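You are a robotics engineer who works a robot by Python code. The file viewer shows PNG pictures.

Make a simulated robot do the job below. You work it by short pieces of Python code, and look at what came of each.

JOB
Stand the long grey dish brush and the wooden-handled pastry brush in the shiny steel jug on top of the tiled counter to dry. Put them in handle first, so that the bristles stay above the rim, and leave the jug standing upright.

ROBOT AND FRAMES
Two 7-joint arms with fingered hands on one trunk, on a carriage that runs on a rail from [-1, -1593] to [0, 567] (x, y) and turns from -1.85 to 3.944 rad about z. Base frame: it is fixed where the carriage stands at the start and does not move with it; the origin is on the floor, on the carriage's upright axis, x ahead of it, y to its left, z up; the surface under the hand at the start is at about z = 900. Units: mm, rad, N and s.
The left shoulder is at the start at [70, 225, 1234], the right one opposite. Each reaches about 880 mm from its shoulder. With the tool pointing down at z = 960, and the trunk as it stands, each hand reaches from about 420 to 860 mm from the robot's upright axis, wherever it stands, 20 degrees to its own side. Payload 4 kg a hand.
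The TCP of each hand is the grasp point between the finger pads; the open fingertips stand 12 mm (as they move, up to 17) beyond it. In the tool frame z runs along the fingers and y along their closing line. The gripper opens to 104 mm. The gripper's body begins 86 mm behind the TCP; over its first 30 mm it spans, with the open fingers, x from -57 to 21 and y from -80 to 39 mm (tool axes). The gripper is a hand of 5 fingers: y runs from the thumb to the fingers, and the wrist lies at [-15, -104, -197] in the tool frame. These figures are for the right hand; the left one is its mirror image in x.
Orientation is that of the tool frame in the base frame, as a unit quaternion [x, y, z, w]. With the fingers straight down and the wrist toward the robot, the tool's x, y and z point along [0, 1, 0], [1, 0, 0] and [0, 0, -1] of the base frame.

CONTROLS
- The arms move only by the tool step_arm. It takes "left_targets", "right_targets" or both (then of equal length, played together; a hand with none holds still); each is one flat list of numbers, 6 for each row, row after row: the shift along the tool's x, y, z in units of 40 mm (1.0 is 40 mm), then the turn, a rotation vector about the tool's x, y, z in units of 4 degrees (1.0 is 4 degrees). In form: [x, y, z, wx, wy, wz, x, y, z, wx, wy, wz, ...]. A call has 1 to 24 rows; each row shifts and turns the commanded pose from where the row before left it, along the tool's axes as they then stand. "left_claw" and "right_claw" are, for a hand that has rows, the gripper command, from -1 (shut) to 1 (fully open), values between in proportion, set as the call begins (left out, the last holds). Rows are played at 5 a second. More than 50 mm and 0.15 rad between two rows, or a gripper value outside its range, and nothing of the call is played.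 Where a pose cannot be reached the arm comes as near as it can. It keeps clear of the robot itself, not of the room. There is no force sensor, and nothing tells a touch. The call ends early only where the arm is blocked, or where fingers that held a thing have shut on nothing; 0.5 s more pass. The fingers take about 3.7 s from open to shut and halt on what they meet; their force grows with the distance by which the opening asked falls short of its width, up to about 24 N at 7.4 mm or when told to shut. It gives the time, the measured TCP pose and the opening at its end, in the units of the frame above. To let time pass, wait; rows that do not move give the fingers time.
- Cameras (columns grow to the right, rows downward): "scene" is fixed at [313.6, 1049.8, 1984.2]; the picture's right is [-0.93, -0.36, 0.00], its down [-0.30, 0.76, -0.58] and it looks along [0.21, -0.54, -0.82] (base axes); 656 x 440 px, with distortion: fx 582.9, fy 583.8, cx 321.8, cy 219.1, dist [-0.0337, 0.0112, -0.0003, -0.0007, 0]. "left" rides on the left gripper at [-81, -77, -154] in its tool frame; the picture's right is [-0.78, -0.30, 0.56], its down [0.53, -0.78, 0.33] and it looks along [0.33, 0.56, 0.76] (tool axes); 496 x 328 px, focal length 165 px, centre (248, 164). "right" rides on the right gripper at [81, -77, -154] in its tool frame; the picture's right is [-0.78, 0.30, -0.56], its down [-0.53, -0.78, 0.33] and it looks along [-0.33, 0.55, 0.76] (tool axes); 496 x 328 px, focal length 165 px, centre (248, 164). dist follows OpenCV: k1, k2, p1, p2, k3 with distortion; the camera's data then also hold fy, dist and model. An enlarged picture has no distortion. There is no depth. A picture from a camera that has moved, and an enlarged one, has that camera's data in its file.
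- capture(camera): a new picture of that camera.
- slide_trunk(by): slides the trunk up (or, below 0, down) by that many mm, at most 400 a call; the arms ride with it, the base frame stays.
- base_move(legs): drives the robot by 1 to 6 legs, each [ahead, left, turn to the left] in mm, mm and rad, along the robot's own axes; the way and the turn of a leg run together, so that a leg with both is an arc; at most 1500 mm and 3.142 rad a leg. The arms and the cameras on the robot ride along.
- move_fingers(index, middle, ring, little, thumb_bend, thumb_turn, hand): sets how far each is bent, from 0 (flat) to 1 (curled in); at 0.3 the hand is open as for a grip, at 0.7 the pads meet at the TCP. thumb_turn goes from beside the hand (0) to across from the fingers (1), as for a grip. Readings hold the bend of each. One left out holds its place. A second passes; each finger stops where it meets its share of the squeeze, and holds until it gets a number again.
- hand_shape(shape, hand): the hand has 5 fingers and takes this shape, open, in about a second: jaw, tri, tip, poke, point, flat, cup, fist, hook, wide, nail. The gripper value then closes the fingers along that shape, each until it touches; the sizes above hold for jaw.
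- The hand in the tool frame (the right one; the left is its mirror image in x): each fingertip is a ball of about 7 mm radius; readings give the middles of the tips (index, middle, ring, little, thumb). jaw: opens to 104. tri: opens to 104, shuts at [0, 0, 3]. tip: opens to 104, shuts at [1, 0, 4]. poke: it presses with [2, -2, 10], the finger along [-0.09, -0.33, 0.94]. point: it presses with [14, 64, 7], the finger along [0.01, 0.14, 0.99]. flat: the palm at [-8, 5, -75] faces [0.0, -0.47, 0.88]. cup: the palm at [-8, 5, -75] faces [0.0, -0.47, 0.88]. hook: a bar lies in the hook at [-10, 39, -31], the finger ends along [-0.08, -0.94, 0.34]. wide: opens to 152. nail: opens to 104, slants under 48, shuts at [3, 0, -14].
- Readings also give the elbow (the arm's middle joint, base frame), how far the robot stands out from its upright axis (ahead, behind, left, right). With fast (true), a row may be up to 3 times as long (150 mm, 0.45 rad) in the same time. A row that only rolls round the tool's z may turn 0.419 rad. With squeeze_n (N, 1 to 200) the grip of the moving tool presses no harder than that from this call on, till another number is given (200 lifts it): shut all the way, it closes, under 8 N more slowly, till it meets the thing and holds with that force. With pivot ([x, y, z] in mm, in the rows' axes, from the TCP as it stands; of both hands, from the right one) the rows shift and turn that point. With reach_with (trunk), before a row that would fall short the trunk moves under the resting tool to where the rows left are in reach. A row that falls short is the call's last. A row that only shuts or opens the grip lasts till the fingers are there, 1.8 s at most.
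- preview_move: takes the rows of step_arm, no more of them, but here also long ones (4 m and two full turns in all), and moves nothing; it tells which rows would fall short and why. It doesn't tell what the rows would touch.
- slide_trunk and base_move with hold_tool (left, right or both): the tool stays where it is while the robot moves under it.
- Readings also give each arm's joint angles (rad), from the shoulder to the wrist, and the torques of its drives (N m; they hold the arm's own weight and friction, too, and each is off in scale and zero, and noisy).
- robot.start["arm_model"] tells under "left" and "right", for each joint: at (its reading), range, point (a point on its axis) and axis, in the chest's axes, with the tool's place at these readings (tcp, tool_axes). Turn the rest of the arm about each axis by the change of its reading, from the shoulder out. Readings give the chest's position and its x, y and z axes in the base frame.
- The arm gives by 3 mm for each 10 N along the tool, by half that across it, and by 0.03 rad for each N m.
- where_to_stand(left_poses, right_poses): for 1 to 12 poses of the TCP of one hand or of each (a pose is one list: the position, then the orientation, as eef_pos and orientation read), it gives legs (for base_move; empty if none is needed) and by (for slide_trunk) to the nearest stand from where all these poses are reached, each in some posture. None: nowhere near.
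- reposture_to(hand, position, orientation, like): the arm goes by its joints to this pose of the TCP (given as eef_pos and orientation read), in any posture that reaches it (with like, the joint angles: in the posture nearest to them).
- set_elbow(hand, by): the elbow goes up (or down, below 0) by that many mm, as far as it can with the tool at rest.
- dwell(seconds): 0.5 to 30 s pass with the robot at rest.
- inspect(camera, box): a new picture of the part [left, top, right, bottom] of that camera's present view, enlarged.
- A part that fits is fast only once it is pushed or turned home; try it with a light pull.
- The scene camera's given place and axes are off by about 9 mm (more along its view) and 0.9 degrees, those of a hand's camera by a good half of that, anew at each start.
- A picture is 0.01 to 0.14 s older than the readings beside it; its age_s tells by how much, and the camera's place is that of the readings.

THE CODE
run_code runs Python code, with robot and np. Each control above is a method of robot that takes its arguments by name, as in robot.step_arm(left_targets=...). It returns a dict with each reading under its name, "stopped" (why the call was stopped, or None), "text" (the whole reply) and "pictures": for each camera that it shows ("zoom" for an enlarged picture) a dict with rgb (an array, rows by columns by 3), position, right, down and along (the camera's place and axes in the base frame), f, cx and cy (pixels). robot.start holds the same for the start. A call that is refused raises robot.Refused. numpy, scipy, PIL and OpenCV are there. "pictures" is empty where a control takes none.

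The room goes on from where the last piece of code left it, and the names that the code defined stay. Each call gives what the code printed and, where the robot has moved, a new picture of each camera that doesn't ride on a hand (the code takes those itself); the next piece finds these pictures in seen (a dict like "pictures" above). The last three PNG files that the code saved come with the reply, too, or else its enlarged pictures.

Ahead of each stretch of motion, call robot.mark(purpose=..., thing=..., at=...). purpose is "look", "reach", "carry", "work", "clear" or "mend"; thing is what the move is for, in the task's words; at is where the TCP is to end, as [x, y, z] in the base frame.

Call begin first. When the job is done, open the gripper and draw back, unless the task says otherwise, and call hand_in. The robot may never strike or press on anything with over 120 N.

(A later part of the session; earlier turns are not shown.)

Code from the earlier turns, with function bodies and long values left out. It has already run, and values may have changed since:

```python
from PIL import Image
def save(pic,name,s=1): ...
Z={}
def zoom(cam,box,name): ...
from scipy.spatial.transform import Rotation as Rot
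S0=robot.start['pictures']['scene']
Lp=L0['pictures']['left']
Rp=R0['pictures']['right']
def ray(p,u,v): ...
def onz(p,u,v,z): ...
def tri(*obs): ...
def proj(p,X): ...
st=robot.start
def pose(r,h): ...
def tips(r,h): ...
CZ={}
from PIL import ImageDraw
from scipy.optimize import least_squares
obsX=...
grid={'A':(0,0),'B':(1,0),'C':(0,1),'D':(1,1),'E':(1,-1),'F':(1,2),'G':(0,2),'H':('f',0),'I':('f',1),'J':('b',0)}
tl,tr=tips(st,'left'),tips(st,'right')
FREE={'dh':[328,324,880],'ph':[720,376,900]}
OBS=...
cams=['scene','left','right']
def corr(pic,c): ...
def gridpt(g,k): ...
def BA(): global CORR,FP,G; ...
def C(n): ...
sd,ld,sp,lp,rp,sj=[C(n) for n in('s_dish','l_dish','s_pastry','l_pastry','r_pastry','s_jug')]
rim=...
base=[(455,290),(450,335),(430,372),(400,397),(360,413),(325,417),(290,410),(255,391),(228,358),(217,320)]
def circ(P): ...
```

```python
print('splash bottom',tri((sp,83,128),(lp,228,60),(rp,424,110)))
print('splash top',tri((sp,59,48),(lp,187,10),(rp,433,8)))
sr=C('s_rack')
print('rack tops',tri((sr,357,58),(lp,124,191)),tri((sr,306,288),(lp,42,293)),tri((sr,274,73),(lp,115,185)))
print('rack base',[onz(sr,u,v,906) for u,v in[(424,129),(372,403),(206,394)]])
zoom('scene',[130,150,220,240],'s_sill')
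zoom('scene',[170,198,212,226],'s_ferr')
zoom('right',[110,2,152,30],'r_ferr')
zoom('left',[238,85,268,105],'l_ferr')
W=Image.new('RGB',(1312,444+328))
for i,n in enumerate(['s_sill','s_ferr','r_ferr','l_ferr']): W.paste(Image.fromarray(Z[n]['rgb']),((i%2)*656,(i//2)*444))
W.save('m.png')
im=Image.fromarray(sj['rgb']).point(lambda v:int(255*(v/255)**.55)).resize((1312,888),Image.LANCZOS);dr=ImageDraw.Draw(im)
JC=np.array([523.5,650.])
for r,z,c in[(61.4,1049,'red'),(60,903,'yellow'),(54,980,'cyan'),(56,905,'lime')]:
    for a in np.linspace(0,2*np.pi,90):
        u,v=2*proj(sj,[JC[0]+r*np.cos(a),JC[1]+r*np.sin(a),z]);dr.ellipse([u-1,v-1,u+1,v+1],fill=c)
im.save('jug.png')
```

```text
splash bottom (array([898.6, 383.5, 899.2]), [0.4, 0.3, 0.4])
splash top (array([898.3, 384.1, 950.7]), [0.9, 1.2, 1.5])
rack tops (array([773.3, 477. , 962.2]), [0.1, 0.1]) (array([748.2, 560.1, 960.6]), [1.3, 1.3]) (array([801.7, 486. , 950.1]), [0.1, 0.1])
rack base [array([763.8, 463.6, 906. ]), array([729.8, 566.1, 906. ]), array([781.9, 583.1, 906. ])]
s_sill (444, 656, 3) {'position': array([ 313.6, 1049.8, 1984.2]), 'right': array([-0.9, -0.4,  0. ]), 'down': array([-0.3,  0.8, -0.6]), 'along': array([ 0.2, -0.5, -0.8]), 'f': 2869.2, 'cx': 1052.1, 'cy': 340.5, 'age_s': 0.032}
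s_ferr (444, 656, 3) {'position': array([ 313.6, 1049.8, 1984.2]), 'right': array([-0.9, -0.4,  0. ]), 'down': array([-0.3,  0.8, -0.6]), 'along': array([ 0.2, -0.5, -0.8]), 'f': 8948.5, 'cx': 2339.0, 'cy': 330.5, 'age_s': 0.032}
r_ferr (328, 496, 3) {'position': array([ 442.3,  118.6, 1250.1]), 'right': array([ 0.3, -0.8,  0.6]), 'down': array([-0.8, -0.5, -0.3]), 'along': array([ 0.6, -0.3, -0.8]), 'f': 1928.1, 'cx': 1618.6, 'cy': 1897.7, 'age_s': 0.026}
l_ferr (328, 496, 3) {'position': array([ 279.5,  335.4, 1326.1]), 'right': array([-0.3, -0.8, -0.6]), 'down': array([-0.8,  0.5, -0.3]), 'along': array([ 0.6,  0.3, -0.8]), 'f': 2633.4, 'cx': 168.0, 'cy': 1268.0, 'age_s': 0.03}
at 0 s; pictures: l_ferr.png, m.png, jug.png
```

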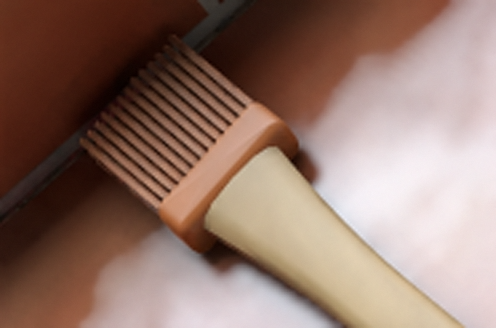

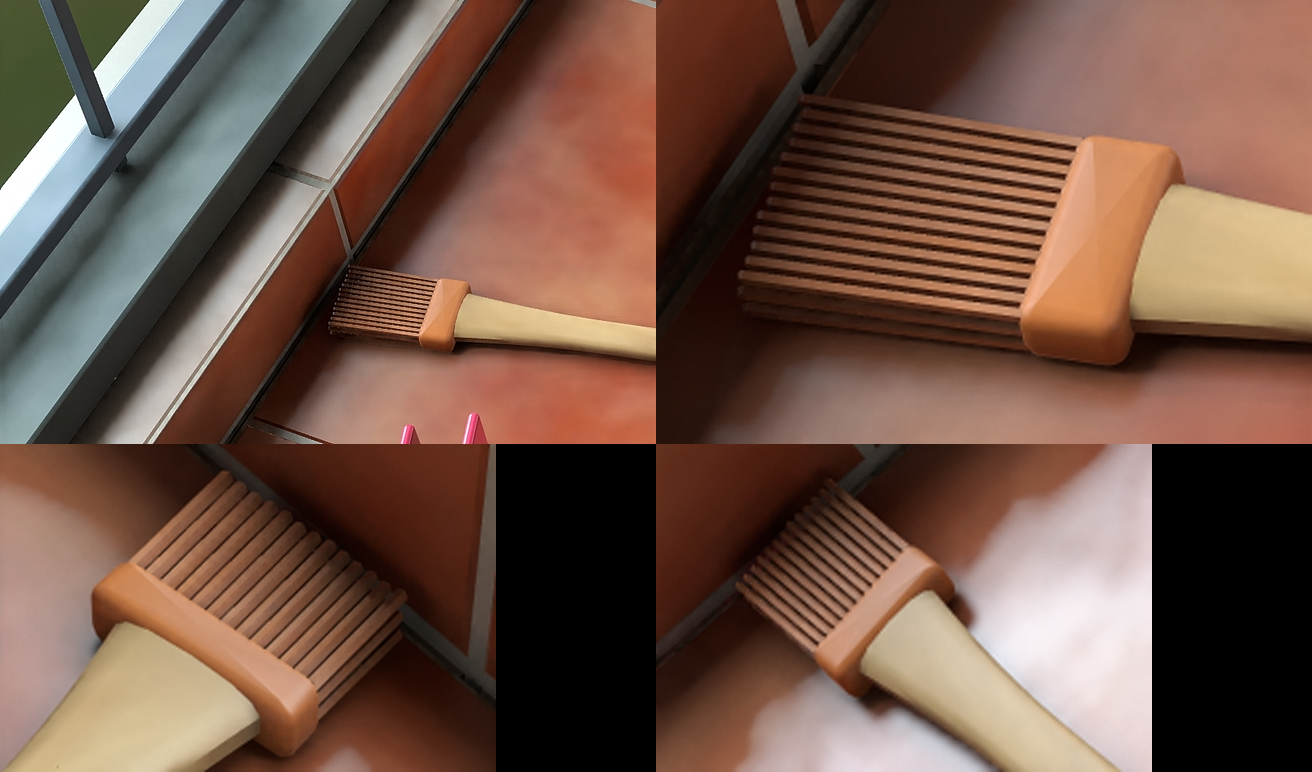

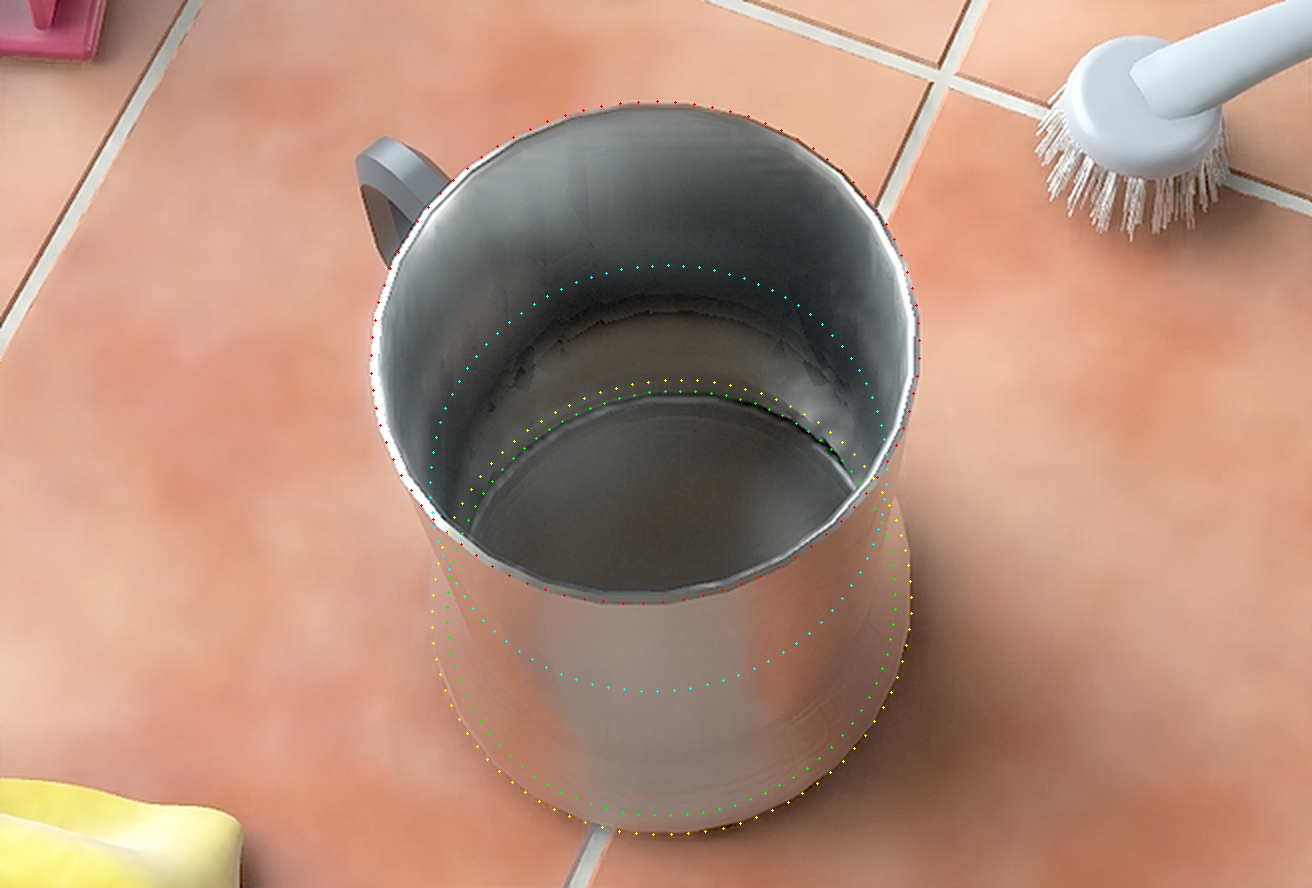

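```python
sf,rf,lf,lj,ss=[C(n) for n in('s_ferr','r_ferr','l_ferr','l_jug','s_sill')]
print('ferr -y',tri((sf,429,139),(rf,313,238),(lf,255,102)))
print('ferr +y',tri((sf,365,316),(rf,133,119),(lf,160,208)))
print('ferr -y bottom',onz(rf,317,280,902),onz(rf,290,310,902),'+y bottom',onz(sf,370,348,902),onz(sf,468,361,902),onz(lf,200,252,902))
print('handle top corners',tri((sf,516,185),(rf,256,265),(lf,275,147)),tri((sf,476,319),(rf,119,179),(lf,206,221)))
print('jug base from left',[np.linalg.norm(onz(lj,u,v,903)[:2]-JC).round(1) for u,v in[(308,210),(305,180),(290,158),(265,143),(245,136),(305,250),(298,272)]])
for z in(1044,1049,1054): print('rim from left',z,[np.linalg.norm(onz(lj,u,v,z)[:2]-JC).round(1) for u,v in[(107,88),(115,108)]])
print('jug handle',tri((sj,189,73),(lj,178,58)))
print('sill back',onz(ss,273,163,951),onz(ss,100,365,951))
# frame top edge along the vertical plane
xb=onz(ss,273,163,951)[0]
o,d=ray(ss,200,205);print('frame top',o+d*(xb-o[0])/d[0])
S0c,Lc,Rc=corr(S0,CORR['scene']),corr(Lp,CORR['left']),corr(Rp,CORR['right'])
print('bar foot',tri((ss,101,134),(Lc,451/2,137/2)))
print('bar foot2',tri((S0c,258/2,351/2),(Lc,498/2,88/2),(Rc,482/2,72/2)),tri((S0c,258/2,351/2),(Lc,498/2,88/2)))
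# widths of the dish brush neck
for a,b,z in[((100,113),(96,141),931),((150,127),(145,153),929),((180,136),(174,161),927),((250,151),(242,186),920),((350,172),(339,218),912)]:
    A,B=onz(ld,*a,z),onz(ld,*b,z);print((A+B)/2,np.linalg.norm(A-B))
zoom('scene',[325,268,385,314],'s_neck');zoom('left',[255,178,305,208],'l_neck');zoom('left',[335,200,375,226],'l_end')
```

```text
ferr -y (array([847.6, 386.4, 910.8]), [0.2, 0.4, 0.5])
ferr +y (array([841.2, 418.5, 910.3]), [0.1, 0.2, 0.2])
ferr -y bottom [848.6 386.3 902. ] [835.9 383.4 902. ] +y bottom [841.8 418.7 902. ] [827.3 415.4 902. ] [828.8 416.4 902. ]
handle top corners (array([832.7, 387.9, 908.4]), [0.2, 0.4, 0.5]) (array([827.2, 411.2, 908.3]), [0.7, 0.3, 0.9])
jug base from left [np.float64(57.4), np.float64(60.1), np.float64(59.2), np.float64(58.8), np.float64(62.4), np.float64(57.6), np.float64(57.8)]
rim from left 1044 [np.float64(58.0), np.float64(56.0)]
rim from left 1049 [np.float64(60.4), np.float64(59.7)]
rim from left 1054 [np.float64(63.3), np.float64(63.9)]
jug handle (array([612.8, 602.1, 978. ]), [11.5, 11.5])
sill back [930.  380.4 951. ] [941.4 507.9 951. ]
frame top [930.  431.9 979.6]
bar foot (array([982.1, 423.7, 987.9]), [5.3, 5.3])
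bar foot2 (array([1128.4,  269.6,  891.4]), [80.1, 33.4, 82.7]) (array([1066.6,  324.9,  916.8]), [38.8, 38.8])
[439.5 468.1 931. ] 18.43739286368743
[416.8 442.7 929. ] 16.4138324948801
[404.1 429.1 927. ] 15.536487522078708
[377.3 400.  920. ] 20.6317183605274
[344.  362.5 912. ] 25.41415822769904
s_neck (444, 656, 3) {'position': array([ 313.6, 1049.8, 1984.2]), 'right': array([-0.9, -0.4,  0. ]), 'down': array([-0.3,  0.8, -0.6]), 'along': array([ 0.2, -0.5, -0.8]), 'f': 5613.1, 'cx': 7.6, 'cy': -470.5, 'age_s': 0.032}
l_neck (328, 496, 3) {'position': array([ 279.5,  335.4, 1326.1]), 'right': array([-0.3, -0.8, -0.6]), 'down': array([-0.8,  0.5, -0.3]), 'along': array([ 0.6,  0.3, -0.8]), 'f': 1632.7, 'cx': -69.4, 'cy': -123.7, 'age_s': 0.03}
l_end (328, 496, 3) {'position': array([ 279.5,  335.4, 1326.1]), 'right': array([-0.3, -0.8, -0.6]), 'down': array([-0.8,  0.5, -0.3]), 'along': array([ 0.6,  0.3, -0.8]), 'f': 2040.9, 'cx': -1078.8, 'cy': -443.6, 'age_s': 0.03}
at 0 s; pictures: s_neck.png, l_neck.png, l_end.png
```

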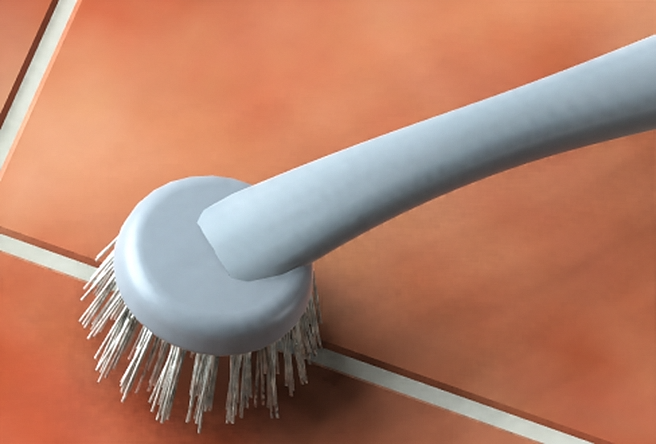

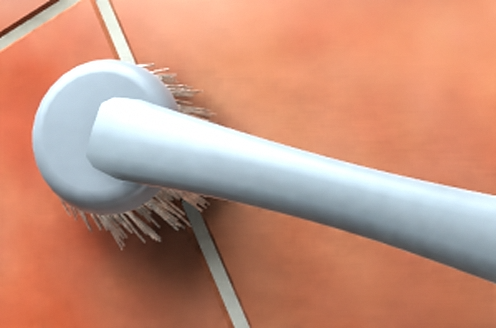

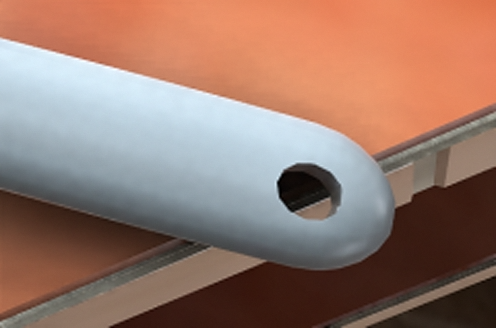

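```python
AM=st['arm_model']['left'];AT=np.array(AM['at']);RNG=np.array(AM['range']);PT=np.array(AM['point']);AX=np.array(AM['axis']);AX/=np.linalg.norm(AX,axis=1)[:,None]
T0=np.array(AM['tcp']);RT0=Rot.from_matrix(np.array(AM['tool_axes']).T).as_matrix()
def rod(a,t):
    K=np.array([[0,-a[2],a[1]],[a[2],0,-a[0]],[-a[1],a[0],0]]);return np.eye(3)+np.sin(t)*K+(1-np.cos(t))*K@K
def fk(q):
    R=np.eye(3);t=np.zeros(3);P=[]
    for i in range(7):
        P.append(R@PT[i]+t);Ri=rod(AX[i],q[i]-AT[i]);t=R@(PT[i]-Ri@PT[i])+t;R=R@Ri
    return R@T0+t,R@RT0,np.array(P)
def ik(p,R,stand,q0):
    y0,h,z=stand;Rz=rod([0,0,1],h);pc=Rz.T@(np.array(p)-[0,y0,z]);Rc_=Rz.T@R.as_matrix();mid=RNG.mean(1);half=(RNG[:,1]-RNG[:,0])/2
    def f(q):
        a,B,_=fk(q);return np.r_[a-pc,200*Rot.from_matrix(B@Rc_.T).as_rotvec(),1.0*(q-q0),1.0*((q-mid)/half)**3]
    o=least_squares(f,np.clip(q0,RNG[:,0]+1e-3,RNG[:,1]-1e-3),bounds=(RNG[:,0],RNG[:,1]))
    P=fk(o.x)[2]@Rz.T+[0,y0,z]
    return o.x,np.linalg.norm(o.fun[:6]),P
def Rtool(yaw,pitch=0):
    # tool x points along yaw (deg), raised by pitch (deg); pitch 0 = fingers straight down
    a,b=np.radians([yaw,pitch]);d=np.array([np.cos(a),np.sin(a),0]);up=np.array([0,0,1.])
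    x=d*np.cos(b)+up*np.sin(b);z=d*np.sin(b)-up*np.cos(b);return Rot.from_matrix(np.c_[x,np.cross(z,x),z])
from scipy.spatial.transform import Slerp
def simpath(way,stand,q,n=6,pr=True):
    for (p0,R0_),(p1,R1) in zip(way[:-1],way[1:]):
        sl=Slerp([0,1],Rot.concatenate([R0_,R1]));em=0;mm=9
        for t in np.linspace(0,1,n+1)[1:]:
            q,e,P=ik(np.array(p0)*(1-t)+np.array(p1)*t,sl(t),stand,q);em=max(em,e);mm=min(mm,np.min(np.minimum(q-RNG[:,0],RNG[:,1]-q)))
        if pr:print('  ',np.array(p1),'err %.1f margin %.2f'%(em,mm),q.round(2).tolist(),'elbow',P[3].round(),'wrist',P[5].round())
    return q
def pl(p,R):return [float(v) for v in list(p)+list(R.as_quat())]
gp=([832,400,915],Rtool(7));gup=([800,400,1050],Rtool(7))
print(robot.where_to_stand(left_poses=[pl(*gp),pl(*gup)])['text'])
for d1 in(-20,10,40):
    jp=([523.5+42*np.cos(np.radians(d1)),650+42*np.sin(np.radians(d1)),1056],Rtool(d1,75));jup=(np.array(jp[0])+[0,0,170],jp[1])
    print(d1,robot.where_to_stand(left_poses=[pl(*gp),pl(*jp),pl(*jup)])['text'])
for y0,h in[(330,-55),(400,-50),(450,-50),(550,-50)]:
    h=np.radians(h);Rz=Rot.from_rotvec([0,0,h]);p0,R0_=pose(st,'left');w0=(Rz.apply(p0)+[0,y0,0],Rz*R0_)
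    print(y0,h,w0[0]);simpath([w0,([820,400,1000],Rtool(7)),gp,gup,([565,650,1230],Rtool(0,80)),([565,650,1056],Rtool(0,75))],(y0,h,1234.7),AT)
```

```text
legs: [[0.1, 374.7, 0.0], [0.0, 0.0, -1.047]]
by: 0.0
-20 legs: [[0.1, 299.7, 0.0], [0.0, 0.0, -1.047]]
by: -100.0
10 legs: [[0.1, 299.7, 0.0], [0.0, 0.0, -1.047]]
by: -100.0
40 legs: [[0.1, 299.7, 0.0], [0.0, 0.0, -1.047]]
by: -100.0
330 -0.9599310885968813 [ 545.3  277.2 1172.4]
   [ 820  400 1000] err 0.0 margin 0.34 [1.25, 1.58, -1.4, 0.93, 2.28, -1.22, -1.29] elbow [ 513.  583. 1233.] wrist [ 822.  506. 1197.]
   [832 400 915] err 0.0 margin 0.44 [0.81, 1.44, -1.12, 0.73, 2.42, -1.15, -1.48] elbow [ 528.  551. 1197.] wrist [ 834.  506. 1112.]
   [ 800  400 1050] err 0.0 margin 0.48 [0.92, 1.68, -0.99, 1.08, 2.25, -1.25, -1.18] elbow [ 497.  604. 1256.] wrist [ 802.  506. 1247.]
   [ 565  650 1230] err 0.0 margin 0.00 [2.68, 2.57, -0.88, 2.02, 1.77, -1.77, -1.87] elbow [310. 626. 993.] wrist [ 373.  754. 1279.]
   [ 565  650 1056] err 74.8 margin 0.00 [2.95, 2.57, -1.0, 1.76, 1.46, -2.01, -2.16] elbow [352. 567. 966.] wrist [ 440.  794. 1174.]
400 -0.8726646259971648 [ 547.8  394.9 1172.4]
   [ 820  400 1000] err 0.0 margin 0.35 [1.08, 1.32, -0.99, 0.94, 1.98, -1.24, -1.08] elbow [ 526.  629. 1197.] wrist [ 822.  506. 1197.]
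   [832 400 915] err 0.0 margin 0.71 [0.86, 1.17, -0.77, 0.75, 1.91, -1.21, -1.24] elbow [ 530.  598. 1151.] wrist [ 834.  506. 1112.]
   [ 800  400 1050] err 0.0 margin 0.65 [0.91, 1.36, -0.65, 1.09, 1.84, -1.35, -0.94] elbow [ 518.  646. 1196.] wrist [ 802.  506. 1247.]
   [ 565  650 1230] err 0.1 margin 0.00 [2.87, 2.57, -1.16, 2.29, 1.67, -1.7, -1.69] elbow [319. 682. 972.] wrist [ 373.  754. 1279.]
   [ 565  650 1056] err 95.1 margin 0.00 [2.97, 2.57, -1.32, 2.01, 1.52, -2.01, -1.87] elbow [338. 661. 965.] wrist [ 455.  797. 1230.]
450 -0.8726646259971648 [ 547.8  444.9 1172.4]
   [ 820  400 1000] err 0.0 margin 0.35 [1.08, 1.22, -0.91, 0.94, 1.85, -1.25, -0.99] elbow [ 536.  650. 1183.] wrist [ 822.  506. 1197.]
   [832 400 915] err 0.0 margin 0.71 [0.92, 1.08, -0.76, 0.74, 1.8, -1.2, -1.16] elbow [ 536.  619. 1142.] wrist [ 834.  506. 1112.]
   [ 800  400 1050] err 0.0 margin 0.66 [1.01, 1.26, -0.7, 1.08, 1.75, -1.35, -0.86] elbow [ 531.  665. 1186.] wrist [ 802.  506. 1247.]
   [ 565  650 1230] err 1.1 margin 0.00 [2.97, 2.57, -1.28, 2.43, 1.58, -1.7, -1.58] elbow [337. 711. 965.] wrist [ 374.  755. 1281.]
   [ 565  650 1056] err 105.4 margin 0.00 [2.97, 2.57, -1.45, 2.21, 1.48, -2.0, -1.67] elbow [340. 709. 965.] wrist [ 451.  778. 1258.]
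550 -0.8726646259971648 [ 547.8  544.9 1172.4]
   [ 820  400 1000] err 0.0 margin 0.35 [1.16, 0.98, -0.84, 0.82, 1.64, -1.26, -0.89] elbow [ 550.  672. 1167.] wrist [ 822.  506. 1197.]
   [832 400 915] err 0.0 margin 0.55 [1.08, 0.86, -0.77, 0.59, 1.62, -1.18, -1.09] elbow [ 544.  639. 1137.] wrist [ 834.  506. 1112.]
   [ 800  400 1050] err 0.0 margin 0.66 [1.18, 1.04, -0.8, 0.99, 1.6, -1.34, -0.76] elbow [ 550.  691. 1178.] wrist [ 802.  506. 1247.]
   [ 565  650 1230] err 30.6 margin 0.00 [2.25, 2.57, -1.39, 2.51, 1.62, -0.95, -1.39] elbow [ 233.  936. 1066.] wrist [ 403.  786. 1292.]
   [ 565  650 1056] err 43.4 margin 0.00 [0.07, 2.23, -1.55, 2.51, -1.31, -1.36, 1.43] elbow [ 425.  832. 1425.] wrist [ 387.  766. 1114.]
at 0 s; pictures: scene
```

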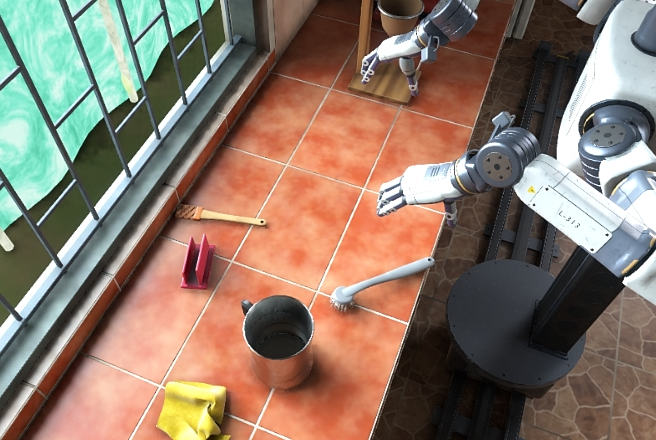

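```python
def dv(a):return np.array([np.cos(np.radians(a)),np.sin(np.radians(a)),0])
J3=np.array([523.5,650,0])
for y0,h1,h2 in[(400,-50,-15),(400,-50,0),(450,-48,-5)]:
    h=np.radians(h1);Rz=Rot.from_rotvec([0,0,h]);p0,R0_=pose(st,'left');w0=(Rz.apply(p0)+[0,y0,0],Rz*R0_)
    mid=([650,480,1200],Rtool(7,60))
    print(y0,h1,h2);q=simpath([w0,([820,400,1000],Rtool(7)),gp,gup,mid],(y0,h,1234.7),AT,n=3)
    for hh in np.linspace(h1,h2,6): q,e,P=ik(mid[0],mid[1],(y0,np.radians(hh),1234.7),q)
    print('   turned',e,q.round(2).tolist())
    d1,d2=0,80
    simpath([mid,(J3+15*dv(d1)+[0,0,1230],Rtool(d1,80)),(J3+42*dv(d1)+[0,0,1056],Rtool(d1,75)),(J3-10*dv(d1)+[0,0,1110],Rtool(d1,65)),([425,470,1060],Rtool(48,10)),([425,452,938],Rtool(48,0)),([425,470,1100],Rtool(55,20)),(J3+20*dv(110)+[0,0,1250],Rtool(d2,75)),(J3+50*dv(110)+[0,0,1080],Rtool(d2,68))],(y0,np.radians(h2),1234.7),q,n=4)
```

```text
400 -50 -15
   [ 820  400 1000] err 0.0 margin 0.52 [1.06, 1.32, -0.96, 0.94, 1.97, -1.25, -1.08] elbow [ 526.  629. 1195.] wrist [ 822.  506. 1197.]
   [832 400 915] err 0.0 margin 0.71 [0.89, 1.18, -0.84, 0.75, 1.96, -1.19, -1.25] elbow [ 530.  599. 1155.] wrist [ 834.  506. 1112.]
   [ 800  400 1050] err 0.0 margin 0.67 [0.97, 1.38, -0.75, 1.09, 1.88, -1.33, -0.95] elbow [ 518.  647. 1202.] wrist [ 802.  506. 1247.]
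   [ 650  480 1200] err 0.0 margin 0.12 [1.43, 2.29, -1.2, 2.39, 1.18, -0.66, -0.53] elbow [ 289.  822. 1271.] wrist [ 475.  564. 1312.]
   turned 0.0014731310645123067 [1.47, 1.14, -1.19, 2.11, 0.92, -0.93, -0.42]
   [ 538.5  650.  1230. ] err 0.0 margin 0.10 [1.53, 2.01, -1.36, 2.41, 1.63, -0.24, -1.38] elbow [  86.  937. 1244.] wrist [ 347.  754. 1279.]
   [ 565.5  650.  1056. ] err 0.0 margin 0.11 [1.96, 1.93, -2.28, 2.26, 0.96, -0.04, -1.12] elbow [ 121.  936. 1183.] wrist [ 379.  755. 1122.]
   [ 513.5  650.  1110. ] err 0.0 margin 0.08 [0.94, 2.06, -1.25, 2.43, 1.21, 0.03, -0.95] elbow [  97.  927. 1324.] wrist [ 341.  754. 1207.]
   [ 425  470 1060] err 32.9 margin 0.00 [1.31, 1.06, -1.16, 2.51, 1.08, -1.52, 0.85] elbow [ 371.  832. 1195.] wrist [ 353.  519. 1263.]
   [425 452 938] err 11.7 margin 0.00 [0.96, 1.13, -1.33, 2.45, 0.66, -1.14, 0.94] elbow [ 335.  853. 1145.] wrist [ 357.  533. 1135.]
   [ 425  470 1100] err 15.9 margin 0.00 [1.63, 0.88, -1.34, 2.51, 1.13, -1.79, 1.07] elbow [ 414.  780. 1252.] wrist [ 325.  476. 1298.]
   [ 516.7  668.8 1250. ] err 4.0 margin 0.00 [2.59, 0.83, -2.4, 2.37, 0.94, -2.01, 0.73] elbow [ 322.  796. 1432.] wrist [ 381.  503. 1316.]
   [ 506.4  697.  1080. ] err 0.0 margin 0.00 [2.15, 0.96, -2.52, 2.45, 0.58, -2.01, 1.07] elbow [ 370.  815. 1333.] wrist [ 373.  541. 1168.]
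400 -50 0
   [ 820  400 1000] err 0.0 margin 0.52 [1.06, 1.32, -0.96, 0.94, 1.97, -1.25, -1.08] elbow [ 526.  629. 1195.] wrist [ 822.  506. 1197.]
   [832 400 915] err 0.0 margin 0.71 [0.89, 1.18, -0.84, 0.75, 1.96, -1.19, -1.25] elbow [ 530.  599. 1155.] wrist [ 834.  506. 1112.]
   [ 800  400 1050] err 0.0 margin 0.67 [0.97, 1.38, -0.75, 1.09, 1.88, -1.33, -0.95] elbow [ 518.  647. 1202.] wrist [ 802.  506. 1247.]
   [ 650  480 1200] err 0.0 margin 0.12 [1.43, 2.29, -1.2, 2.39, 1.18, -0.66, -0.53] elbow [ 289.  822. 1271.] wrist [ 475.  564. 1312.]
   turned 0.0014753723557326725 [1.51, 0.73, -1.25, 1.9, 0.92, -0.88, -0.5]
   [ 538.5  650.  1230. ] err 0.0 margin 0.22 [1.36, 1.52, -1.2, 2.29, 1.23, -0.3, -1.02] elbow [ 108.  963. 1234.] wrist [ 347.  754. 1279.]
   [ 565.5  650.  1056. ] err 0.0 margin 0.23 [0.65, 1.36, -0.94, 2.14, 0.45, -0.1, -0.57] elbow [ 133.  954. 1171.] wrist [ 379.  754. 1122.]
   [ 513.5  650.  1110. ] err 0.0 margin 0.20 [0.96, 1.54, -1.05, 2.32, 1.22, -0.3, -1.01] elbow [  99.  964. 1226.] wrist [ 341.  754. 1207.]
   [ 425  470 1060] err 0.0 margin 0.03 [1.26, 0.7, -1.16, 2.38, 0.96, -1.55, 0.74] elbow [ 331.  831. 1160.] wrist [ 334.  525. 1257.]
   [425 452 938] err 0.0 margin 0.15 [1.07, 0.77, -1.38, 2.26, 0.75, -1.18, 0.78] elbow [ 298.  847. 1113.] wrist [ 357.  533. 1135.]
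   [ 425  470 1100] err 0.0 margin 0.13 [1.72, 0.61, -1.49, 2.38, 1.05, -1.61, 1.03] elbow [ 357.  803. 1279.] wrist [ 309.  486. 1291.]
   [ 516.7  668.8 1250. ] err 0.0 margin 0.13 [2.39, 0.52, -2.19, 2.17, 0.95, -1.88, 0.73] elbow [ 287.  780. 1447.] wrist [ 381.  503. 1316.]
   [ 506.4  697.  1080. ] err 0.0 margin 0.13 [2.03, 0.58, -2.34, 2.25, 0.67, -1.88, 1.06] elbow [ 337.  800. 1353.] wrist [ 373.  541. 1168.]
450 -48 -5
   [ 820  400 1000] err 0.0 margin 0.52 [1.1, 1.15, -0.88, 0.91, 1.79, -1.28, -0.99] elbow [ 535.  647. 1177.] wrist [ 822.  506. 1197.]
   [832 400 915] err 0.0 margin 0.67 [0.98, 1.03, -0.81, 0.7, 1.79, -1.2, -1.17] elbow [ 535.  616. 1142.] wrist [ 834.  506. 1112.]
   [ 800  400 1050] err 0.0 margin 0.65 [1.1, 1.21, -0.78, 1.06, 1.74, -1.35, -0.86] elbow [ 531.  665. 1186.] wrist [ 802.  506. 1247.]
   [ 650  480 1200] err 0.0 margin 0.10 [1.29, 2.07, -1.07, 2.41, 0.97, -0.78, -0.24] elbow [ 349.  857. 1285.] wrist [ 475.  564. 1312.]
   turned 0.0011697126837594417 [1.44, 0.7, -1.16, 1.94, 0.81, -1.02, -0.43]
   [ 538.5  650.  1230. ] err 0.0 margin 0.11 [1.27, 1.54, -1.09, 2.41, 0.84, -0.41, -0.6] elbow [ 149. 1003. 1235.] wrist [ 347.  754. 1279.]
   [ 565.5  650.  1056. ] err 0.0 margin 0.12 [0.69, 1.4, -1.03, 2.24, -0.15, -0.26, 0.04] elbow [ 174.  994. 1182.] wrist [ 379.  754. 1122.]
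   [ 513.5  650.  1110. ] err 0.0 margin 0.08 [0.94, 1.56, -1.05, 2.43, 0.75, -0.38, -0.51] elbow [ 142. 1005. 1230.] wrist [ 341.  754. 1207.]
   [ 425  470 1060] err 5.5 margin 0.00 [1.34, 0.64, -1.25, 2.38, 0.93, -1.6, 0.9] elbow [ 382.  832. 1175.] wrist [ 334.  525. 1257.]
   [425 452 938] err 0.0 margin 0.15 [1.14, 0.71, -1.48, 2.27, 0.68, -1.23, 0.96] elbow [ 353.  853. 1124.] wrist [ 357.  533. 1135.]
   [ 425  470 1100] err 0.0 margin 0.15 [1.81, 0.52, -1.58, 2.35, 1.09, -1.62, 1.19] elbow [ 397.  794. 1307.] wrist [ 309.  486. 1291.]
   [ 516.7  668.8 1250. ] err 0.0 margin 0.13 [2.47, 0.41, -2.26, 2.17, 1.11, -1.88, 0.85] elbow [ 307.  771. 1476.] wrist [ 381.  503. 1316.]
   [ 506.4  697.  1080. ] err 0.0 margin 0.12 [2.14, 0.42, -2.44, 2.26, 0.89, -1.85, 1.27] elbow [ 374.  770. 1391.] wrist [ 373.  540. 1168.]
at 0 s; pictures: none, as the robot has not moved
```

```python
robot.mark(purpose='reach',thing='wooden-handled pastry brush',at=[833,400,916])
r=robot.hand_shape(shape='tri',hand='left');print(r['text'])
zoom('scene',[360,160,470,234],'s_lh2');zoom('left',[150,100,320,270],'l_fing2')
```

```text
time: 0.9
left_eef_pos: [355.9, 416.5, 1172.5]
left_orientation: [0.707, 0.707, 0.0, 0.0]
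left_finger_gap: 102.0
left_shape: tri
left_bend: [0.31, 0.3, 0.92, 0.92, 0.3, 0.97]
left_fingertips: [[-9.2, 58.2, 3.6], [9.2, 59.1, 4.3], [25.3, -8.3, -50.4], [37.2, -8.5, -55.7], [-0.8, -58.7, 1.7]]
left_joint angles: [1.058, 2.047, -0.703, 2.3, 1.758, -1.108, 0.428]
left_joint torques: [1.81, 5.53, 6.71, -3.36, -0.34, 0.62, -0.02]
left_elbow: [-47.8, 534.8, 1321.1]
right_eef_pos: [517.7, 38.6, 1097.1]
right_orientation: [0.707, 0.707, 0.0, 0.0]
right_finger_gap: 103.8
right_shape: jaw
right_bend: [0.3, 0.3, 0.3, 0.3, 0.3, 0.97]
right_fingertips: [[6.2, 57.5, 3.6], [-10.9, 58.9, 3.8], [-27.4, 59.0, 0.1], [-43.1, 56.9, -19.5], [-0.3, -59.9, 2.4]]
right_joint angles: [1.773, 0.274, -1.604, 1.854, -2.023, 1.546, -1.548]
right_joint torques: [19.17, 1.08, 8.72, -2.38, -0.7, -0.03, 0.37]
right_elbow: [395.8, -292.3, 1301.1]
trunk travel left (down, up): [-729.0, 211.0]
robot x, y, heading: [-0.6, 5.1, 0.002]
stands out: [595.0, 228.0, 787.0, 1813.0]
chest position: [0.1, -0.1, 1234.7]
chest axes: [[1.0, 0.0, 0.0], [0.0, 1.0, 0.0], [0.0, 0.0, 1.0]]
s_lh2 (444, 656, 3) {'position': array([ 313.6, 1049.8, 1984.2]), 'right': array([-0.9, -0.4,  0. ]), 'down': array([-0.3,  0.8, -0.6]), 'along': array([ 0.2, -0.5, -0.8]), 'f': 3462.7, 'cx': -227.0, 'cy': 353.1, 'age_s': 0.029}
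l_fing2 (328, 496, 3) {'position': array([ 279.4,  335.4, 1326.1]), 'right': array([-0.3, -0.8, -0.6]), 'down': array([-0.8,  0.5, -0.3]), 'along': array([ 0.6,  0.3, -0.8]), 'f': 317.6, 'cx': 273.1, 'cy': 123.5, 'age_s': 0.027}
at 1 s; pictures: scene, s_lh2.png, l_fing2.png
```

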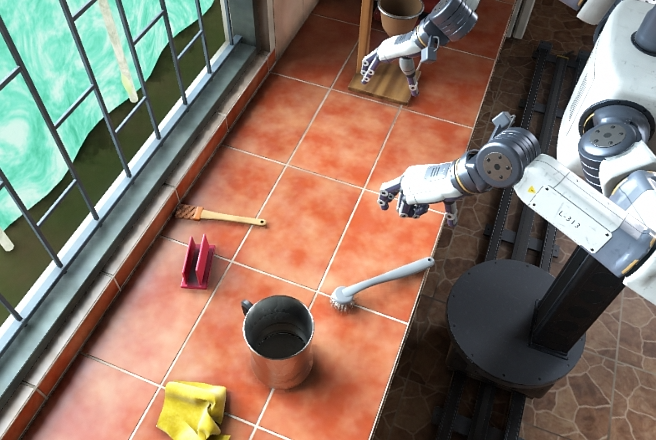

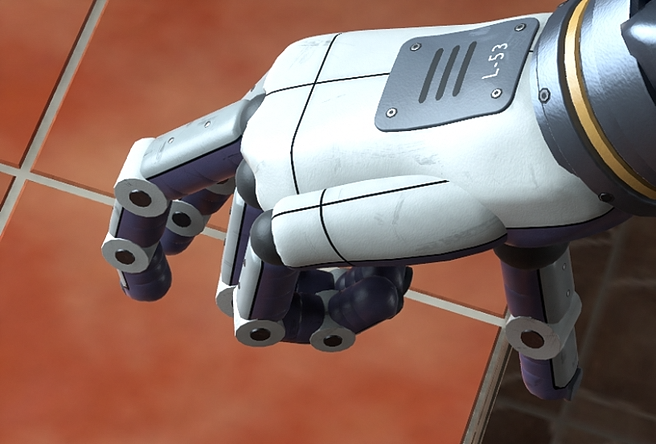

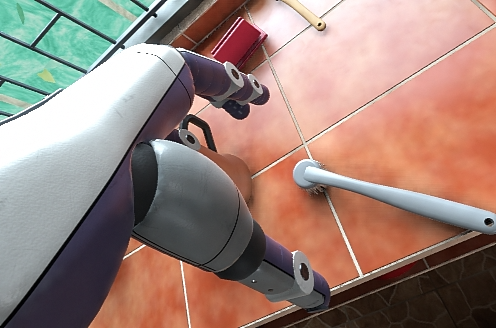

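```python
def arcleg(h0,dy,dh):
    a=h0+dh/2;k=np.sinc(dh/2/np.pi);return [float(dy*np.sin(a)/k),float(dy*np.cos(a)/k),float(dh)]
def brief(r):
    p,R=pose(r,'left');M=R.as_matrix()
    print('t',r['time'],'stopped',r['stopped'],'L',p,'x',M[:,0].round(3).tolist(),'z',M[:,2].round(3).tolist(),'gap',r['left_finger_gap'],'\n  tips',r['left_fingertips'],r['left_bend'],'\n  q',r['left_joint angles'],'tau',r['left_joint torques'],'elbow',r['left_elbow'],'\n  base',r['robot x, y, heading'],r['chest position'],'R',r['right_eef_pos'])
r=robot.base_move(legs=[arcleg(0,170,-0.38)],hold_tool='right');brief(r);print(r['text'][:400])
if r['stopped'] is None and abs(r['chest position'][1]-170)<25:
    h=np.arctan2(r['chest axes'][0][1],r['chest axes'][0][0]);print(h)
    if abs(h+0.38)<0.06:
        r=robot.base_move(legs=[arcleg(h,400-r['chest position'][1],np.radians(-51)-h)],hold_tool='right');brief(r);print(r['text'][:400])
```

```text
t 5.2 stopped None L [ 485.1  425.1 1173. ] x [0.371, 0.929, 0.0] z [0.0, 0.0, -1.0] gap 102.0 
  tips [[-9.2, 58.2, 3.6], [9.2, 59.1, 4.3], [25.2, -7.3, -54.8], [37.3, -8.2, -61.2], [0.0, -59.7, 2.7]] [0.31, 0.3, 0.95, 0.96, 0.3, 0.97] 
  q [1.058, 2.047, -0.703, 2.3, 1.758, -1.108, 0.428] tau [1.79, 5.46, 6.73, -3.17, -0.33, 0.59, -0.02] elbow [152.7, 683.5, 1319.5] 
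  base [-1.5, 170.1, -0.381] [0.8, 170.5, 1234.1] R [520.2, 38.9, 1095.7]
time: 5.2
left_eef_pos: [485.1, 425.1, 1173.0]
left_orientation: [0.828, 0.561, 0.0, 0.0]
left_finger_gap: 102.0
left_shape: tri
left_bend: [0.31, 0.3, 0.95, 0.96, 0.3, 0.97]
left_fingertips: [[-9.2, 58.2, 3.6], [9.2, 59.1, 4.3], [25.2, -7.3, -54.8], [37.3, -8.2, -61.2], [0.0, -59.7, 2.7]]
left_joint angles: [1.058, 2.047, -0.703, 2.3, 1.758, -1.108, 0.428]
left_joint torques: [1.79, 5.46, 6.73, -
-0.3794293716052534
t 10.8 stopped None L [ 548.3  385.3 1172.5] x [0.778, 0.628, -0.001] z [0.001, -0.002, -1.0] gap 102.0 
  tips [[-9.2, 58.2, 3.6], [9.2, 59.1, 4.3], [25.2, -7.3, -54.8], [37.3, -8.2, -61.2], [0.0, -59.7, 2.7]] [0.31, 0.3, 0.95, 0.96, 0.3, 0.97] 
  q [1.058, 2.047, -0.703, 2.3, 1.758, -1.11, 0.428] tau [1.7, 5.45, 6.72, -3.27, -0.29, 0.62, -0.06] elbow [385.1, 772.2, 1319.5] 
  base [1.2, 401.6, -0.889] [0.2, 400.8, 1235.0] R [518.7, 38.9, 1096.6]
time: 10.8
left_eef_pos: [548.3, 385.3, 1172.5]
left_orientation: [0.943, 0.333, 0.0, 0.001]
left_finger_gap: 102.0
left_shape: tri
left_bend: [0.31, 0.3, 0.95, 0.96, 0.3, 0.97]
left_fingertips: [[-9.2, 58.2, 3.6], [9.2, 59.1, 4.3], [25.2, -7.3, -54.8], [37.3, -8.2, -61.2], [0.0, -59.7, 2.7]]
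left_joint angles: [1.058, 2.047, -0.703, 2.3, 1.758, -1.11, 0.428]
left_joint torques: [1.7, 5.45, 6.72,
at 11 s; pictures: scene
```

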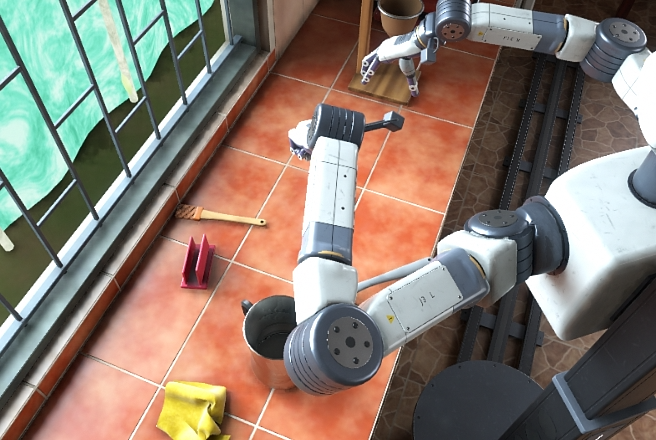

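```python
from scipy.interpolate import CubicSpline,PchipInterpolator
from scipy.spatial.transform import RotationSpline
def rows_of(poses):
    out=[]
    for (p0,Ra),(p1,Rb) in zip(poses[:-1],poses[1:]):
        out+=list(Ra.inv().apply(np.array(p1)-p0)/40)+list(np.degrees((Ra.inv()*Rb).as_rotvec())/4)
    return [float(v) for v in out]
def path(way,step=28,astep=0.11,n=None,ease=True):
    P=np.array([w[0] for w in way],float);Rs=Rot.concatenate([w[1] for w in way])
    d=np.maximum(np.linalg.norm(np.diff(P,axis=0),axis=1)/step,(Rs[:-1].inv()*Rs[1:]).magnitude()/astep)+1e-6
    T=np.r_[0,np.cumsum(d)];fp=PchipInterpolator(T,P);fr=PchipInterpolator(T,(Rs[0].inv()*Rs).as_rotvec())
    if n is None:n=int(np.ceil(T[-1]))+(1 if ease else 0)
    w=np.ones(n)
    if ease and n>2:w[0]=.55;w[-1]=.45
    t=np.r_[0,np.cumsum(w)]/w.sum()*T[-1]
    return [(fp(s),Rs[0]*Rot.from_rotvec(fr(s))) for s in t]
def go(way,claw=None,prev=False,squeeze=None,**k):
    global r
    ps=path([pose(r,'left')]+way,**k);rows=rows_of(ps);A=np.array(rows).reshape(-1,6)
    print('rows',len(A),'max',(40*np.linalg.norm(A[:,:3],axis=1)).max().round(1),np.radians(4*np.linalg.norm(A[:,3:],axis=1)).max().round(3))
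    if prev:
        o=robot.preview_move(left_targets=rows);print(o['text']);return ps
    kw={}
    if claw is not None:kw['left_claw']=float(claw)
    if squeeze is not None:kw['squeeze_n']=squeeze
    r=robot.step_arm(left_targets=rows,**kw);brief(r);return ps
def claw_of(mm):return 2*mm/104-1
def zoom(cam,box,name):
    z=robot.inspect(camera=cam,box=[int(v) for v in box])['pictures']['zoom']; Z[name]=z; save(z,name+'.png');return z
def cap(cam,name,s=2):
    z=robot.capture(camera=cam)['pictures'][cam];Z[name]=z;save(z,name+'.png',s);return z
go([([770,397,1070],Rtool(10)),([826,399,975],Rtool(6)),([833,400,916],Rtool(6))],prev=True)
cap('left','l_1')
s2=C('s_lh2');p0,R0_=pose(st,'left')
for nm,uv in(('PIP',(259,334)),('DIP',(332,340)),('MCP',(275,238))):
    for x in(46,50,54):
        o,d=ray(s2,*uv);X=o+d*(p0[1]+x-o[1])/d[1];print(nm,R0_.inv().apply(X-p0))
```

```text
rows 16 max 31.4 0.079
every row is in reach
left fingertips at the last pose, as now bent (base frame): [[829.0, 341.0, 913.0], [847.0, 342.0, 912.0], [856.0, 409.0, 971.0], [868.0, 412.0, 977.0], [826.0, 460.0, 915.0]]
PIP [ 46.   19.6 -35.9]
PIP [ 50.   19.1 -41.2]
PIP [ 54.   18.6 -46.5]
DIP [ 46.   -0.2 -43.1]
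DIP [ 50.   -0.5 -48.3]
DIP [ 54.   -0.8 -53.5]
MCP [ 46.   20.8 -78.1]
MCP [ 50.   20.3 -83.1]
MCP [ 54.   19.8 -88.1]
at 11 s; pictures: scene, l_1.png
```

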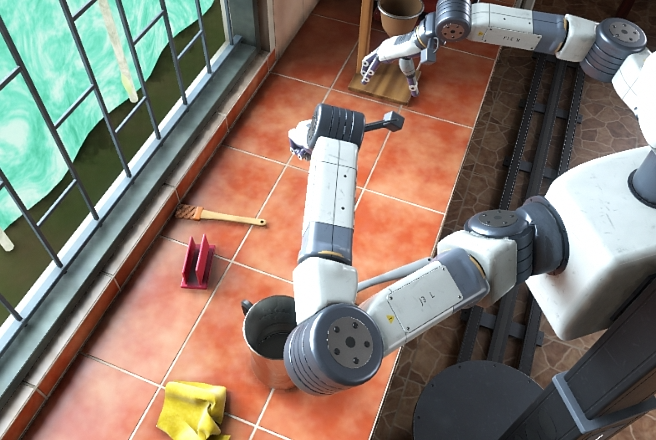

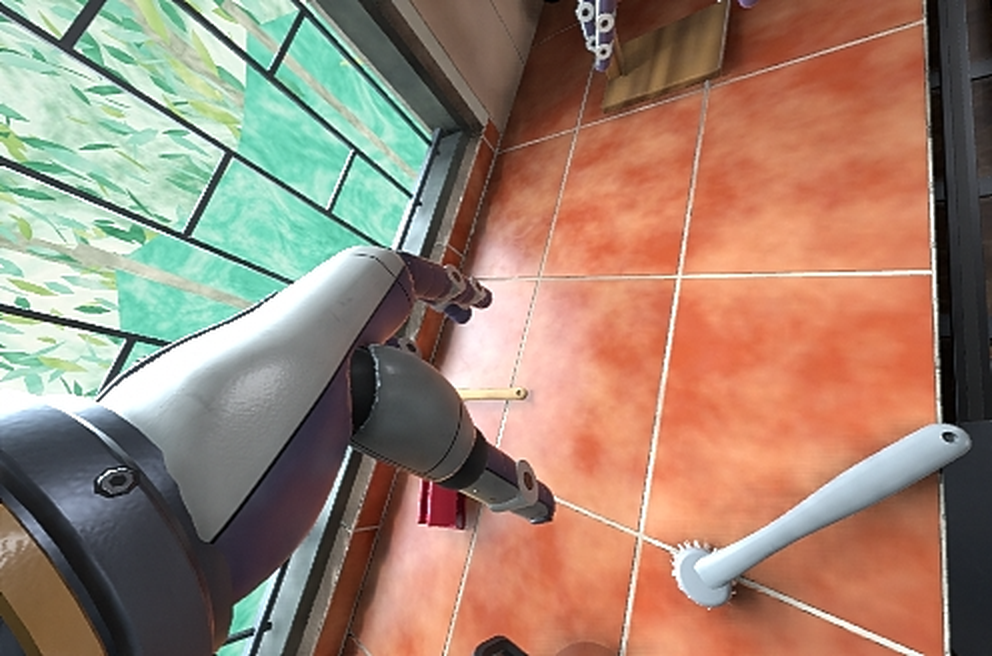

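```python
def mosaic(cam,tag,pts,w=18,h=12):
    base=robot.capture(camera=cam)['pictures'][cam];bc=corr(base,CORR[cam]);H,Wd=base['rgb'].shape[:2]
    n=len(pts);W=Image.new('RGB',(4*330,((n+3)//4)*222))
    for i,(k,X) in enumerate(pts.items()):
        u,v=proj(bc,X)
        if not(0<u<Wd and 0<v<H):print(k,'out');continue
        l=int(np.clip(u-w,0,Wd-2*w));t=int(np.clip(v-h,0,H-2*h))
        z=robot.inspect(camera=cam,box=[l,t,l+2*w,t+2*h])['pictures']['zoom'];CZ[tag,k]=z
        im=Image.fromarray(z['rgb']);s=328/im.width;im=im.resize((328,int(round(im.height*s))));dr=ImageDraw.Draw(im)
        a,b=proj(corr(z,CORR[cam]),X)*s;dr.ellipse([a-2,b-2,a+2,b+2],outline='blue');dr.text((3,3),k,fill='yellow')
        W.paste(im,((i%4)*330,(i//4)*222));print(k,'pred',round(a+(i%4)*330),round(b+(i//4)*222))
    W.save('mos_'+tag+'.png')
def addobs(cam,tag,d,sig=5):
    s=2 if cam=='scene' else 496/328
    for k,(u,v) in d.items():OBS.append((cam,CZ[tag,k],k,((u%330)*s,(v%222)*s),sig))
mosaic('left','p1',{**{k:gridpt(G,k) for k in 'ABCE'},**FP,'rtip':tips(r,'right')[0]})
zoom('left',[325,200,496,314],'l_dish1')
```

```text
A pred 167 109
B pred 496 110
C pred 832 117
E pred 1155 117
dh pred 165 338
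ph pred 501 334
rtip pred 826 331
at 11 s; pictures: mos_p1.png, l_dish1.png
```

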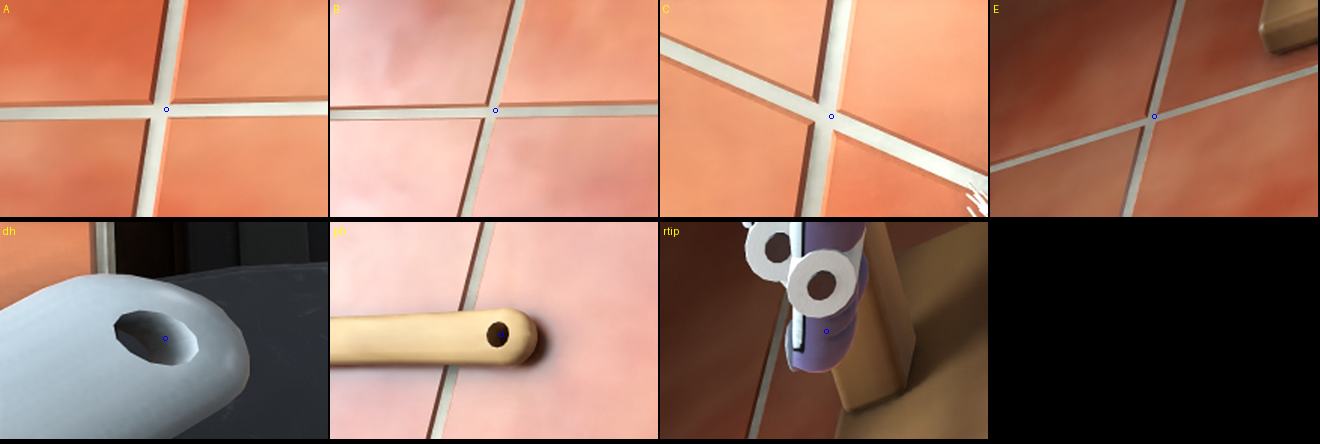

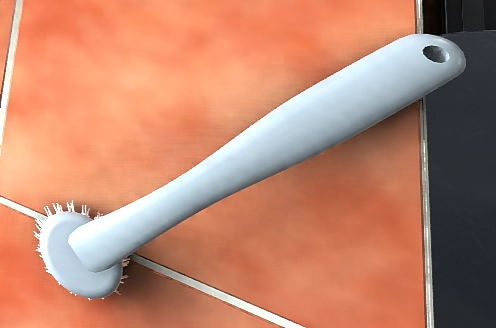

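```python
addobs('left','p1',{'A':(162,110),'B':(492,112),'C':(827,118),'E':(1153,119),'dh':(157,338),'ph':(497,335)})
OBS.append(('left',CZ['p1','rtip'],tips(r,'right')[0],((820-660)*496/328,(338-222)*496/328),10))
BA()
robot.mark(purpose='reach',thing='wooden-handled pastry brush',at=[833,400,916])
go([([765,397,1085],Rtool(11)),([826,399,990],Rtool(6))],claw=claw_of(54))
cap('left','l_2')
```

```text
scene [10.5  2.9 11.2] [0.9, 0.62, -0.41]
left [-1.1  4.4 10.4] [-0.06, 0.3, 0.05]
right [-5.5  0.8 -4.8] [0.26, 0.15, 0.01]
grid [ 514.6  186.4  899.7   -0.   199.2  298.6 -197.2  379.6] -0.33551146983708796 sd [0.6 0.6 1.7 0.  0.9 1.1 0.9 2. ]
{'dh': array([317.5, 331.5, 914.5]), 'ph': array([695.4, 369.9, 909.8])}
[[-0.5  0.1 -0.3 -0.9 -0.   0.7 -0.1 -0.2 -0.2  0.7  0.1 -0.2 -0.1 -0.   0.  -0.1 -0.4 -0.   0.3 -0.   0.3  0.3  0.9  0.6  0.9  0.2 -0.3  0.3 -1.1
  -0.1 -0.5 -0.1 -0.2 -0.  -1.   0.2 -0.1  0.   0.  -0.4  0.1  0.4  0.3  0.1 -0.   0.   0.3  0.8]
 [ 0.2  0.4  0.2  0.7 -0.6 -0.  -0.4 -0.3 -0.2 -0.4  0.   0.4  0.1 -0.5  0.1  0.5 -0.1  0.4 -0.1 -0.   0.1 -0.7 -0.7  0.7 -0.2  0.4 -1.9  0.3  0.4
  -0.7  0.  -0.3  0.7  0.9  0.9  0.3 -0.  -0.   0.  -0.  -0.   0.1 -0.2 -0.2  0.1  0.  -0.1 -0.6]] cost 17.2160569344519
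rows 14 max 30.4 0.074
t 14.0 stopped None L [825.6 399.7 991.3] x [0.995, 0.102, 0.002] z [0.002, 0.0, -1.0] gap 53.3 
  tips [[-9.5, 34.4, 4.1], [8.7, 34.0, 4.1], [24.9, -7.5, -55.7], [35.7, -9.1, -62.3], [0.0, -34.9, 3.2]] [0.49, 0.49, 0.95, 0.96, 0.5, 1.0] 
  q [0.97, 1.309, -0.852, 0.899, 1.948, -1.272, -1.126] tau [11.71, 8.89, 6.81, 1.22, 0.69, 0.21, -0.02] elbow [528.8, 619.3, 1189.1] 
  base [1.2, 401.7, -0.889] [-0.8, 401.2, 1234.4] R [518.4, 39.0, 1097.3]
at 14 s; pictures: scene, l_2.png
```

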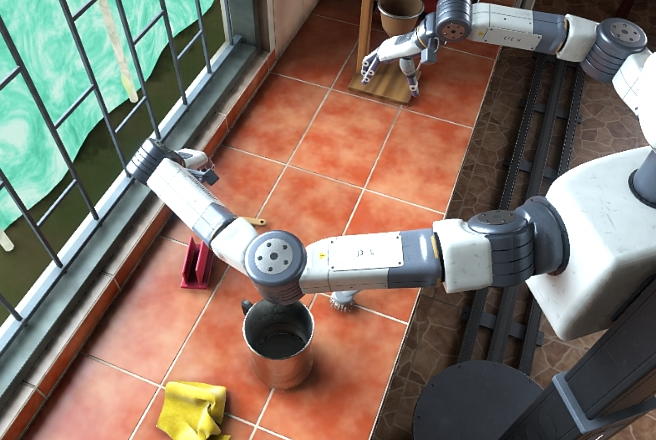

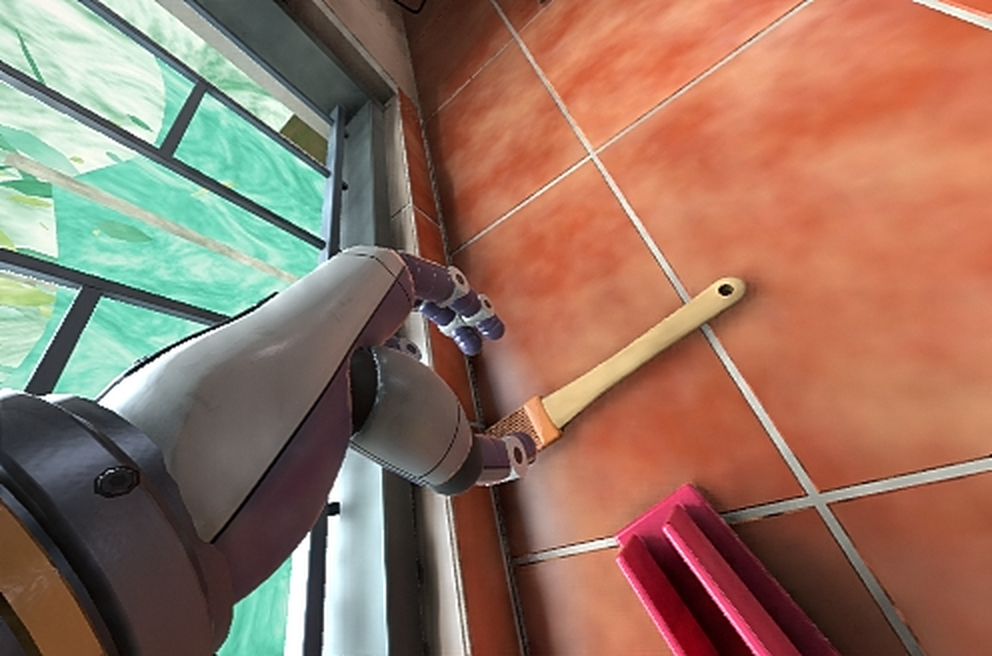

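```python
mosaic('left','p2',{**{k:gridpt(G,k) for k in 'BDEJ'},'ph':FP['ph'],'t0':tips(r,'left')[0],'t1':tips(r,'left')[1]})
zoom('left',[245,188,305,228],'l_f2')
zoom('right',[90,0,180,60],'r_2')
c=C('l_f2');print([proj(c,X) for X in([847.6,386.4,910.8],[841.2,418.5,910.3],[832.7,387.9,908.4],[827.2,411.2,908.3])])
```

```text
B pred 167 116
D pred 496 111
E pred 831 110
J pred 1162 114
ph pred 167 338
t0 pred 497 338
t1 pred 831 331
[array([153.2, 101.9]), array([234.9, 263.8]), array([230. ,  82.1]), array([297.4, 196.4])]
at 14 s; pictures: mos_p2.png, l_f2.png, r_2.png
```

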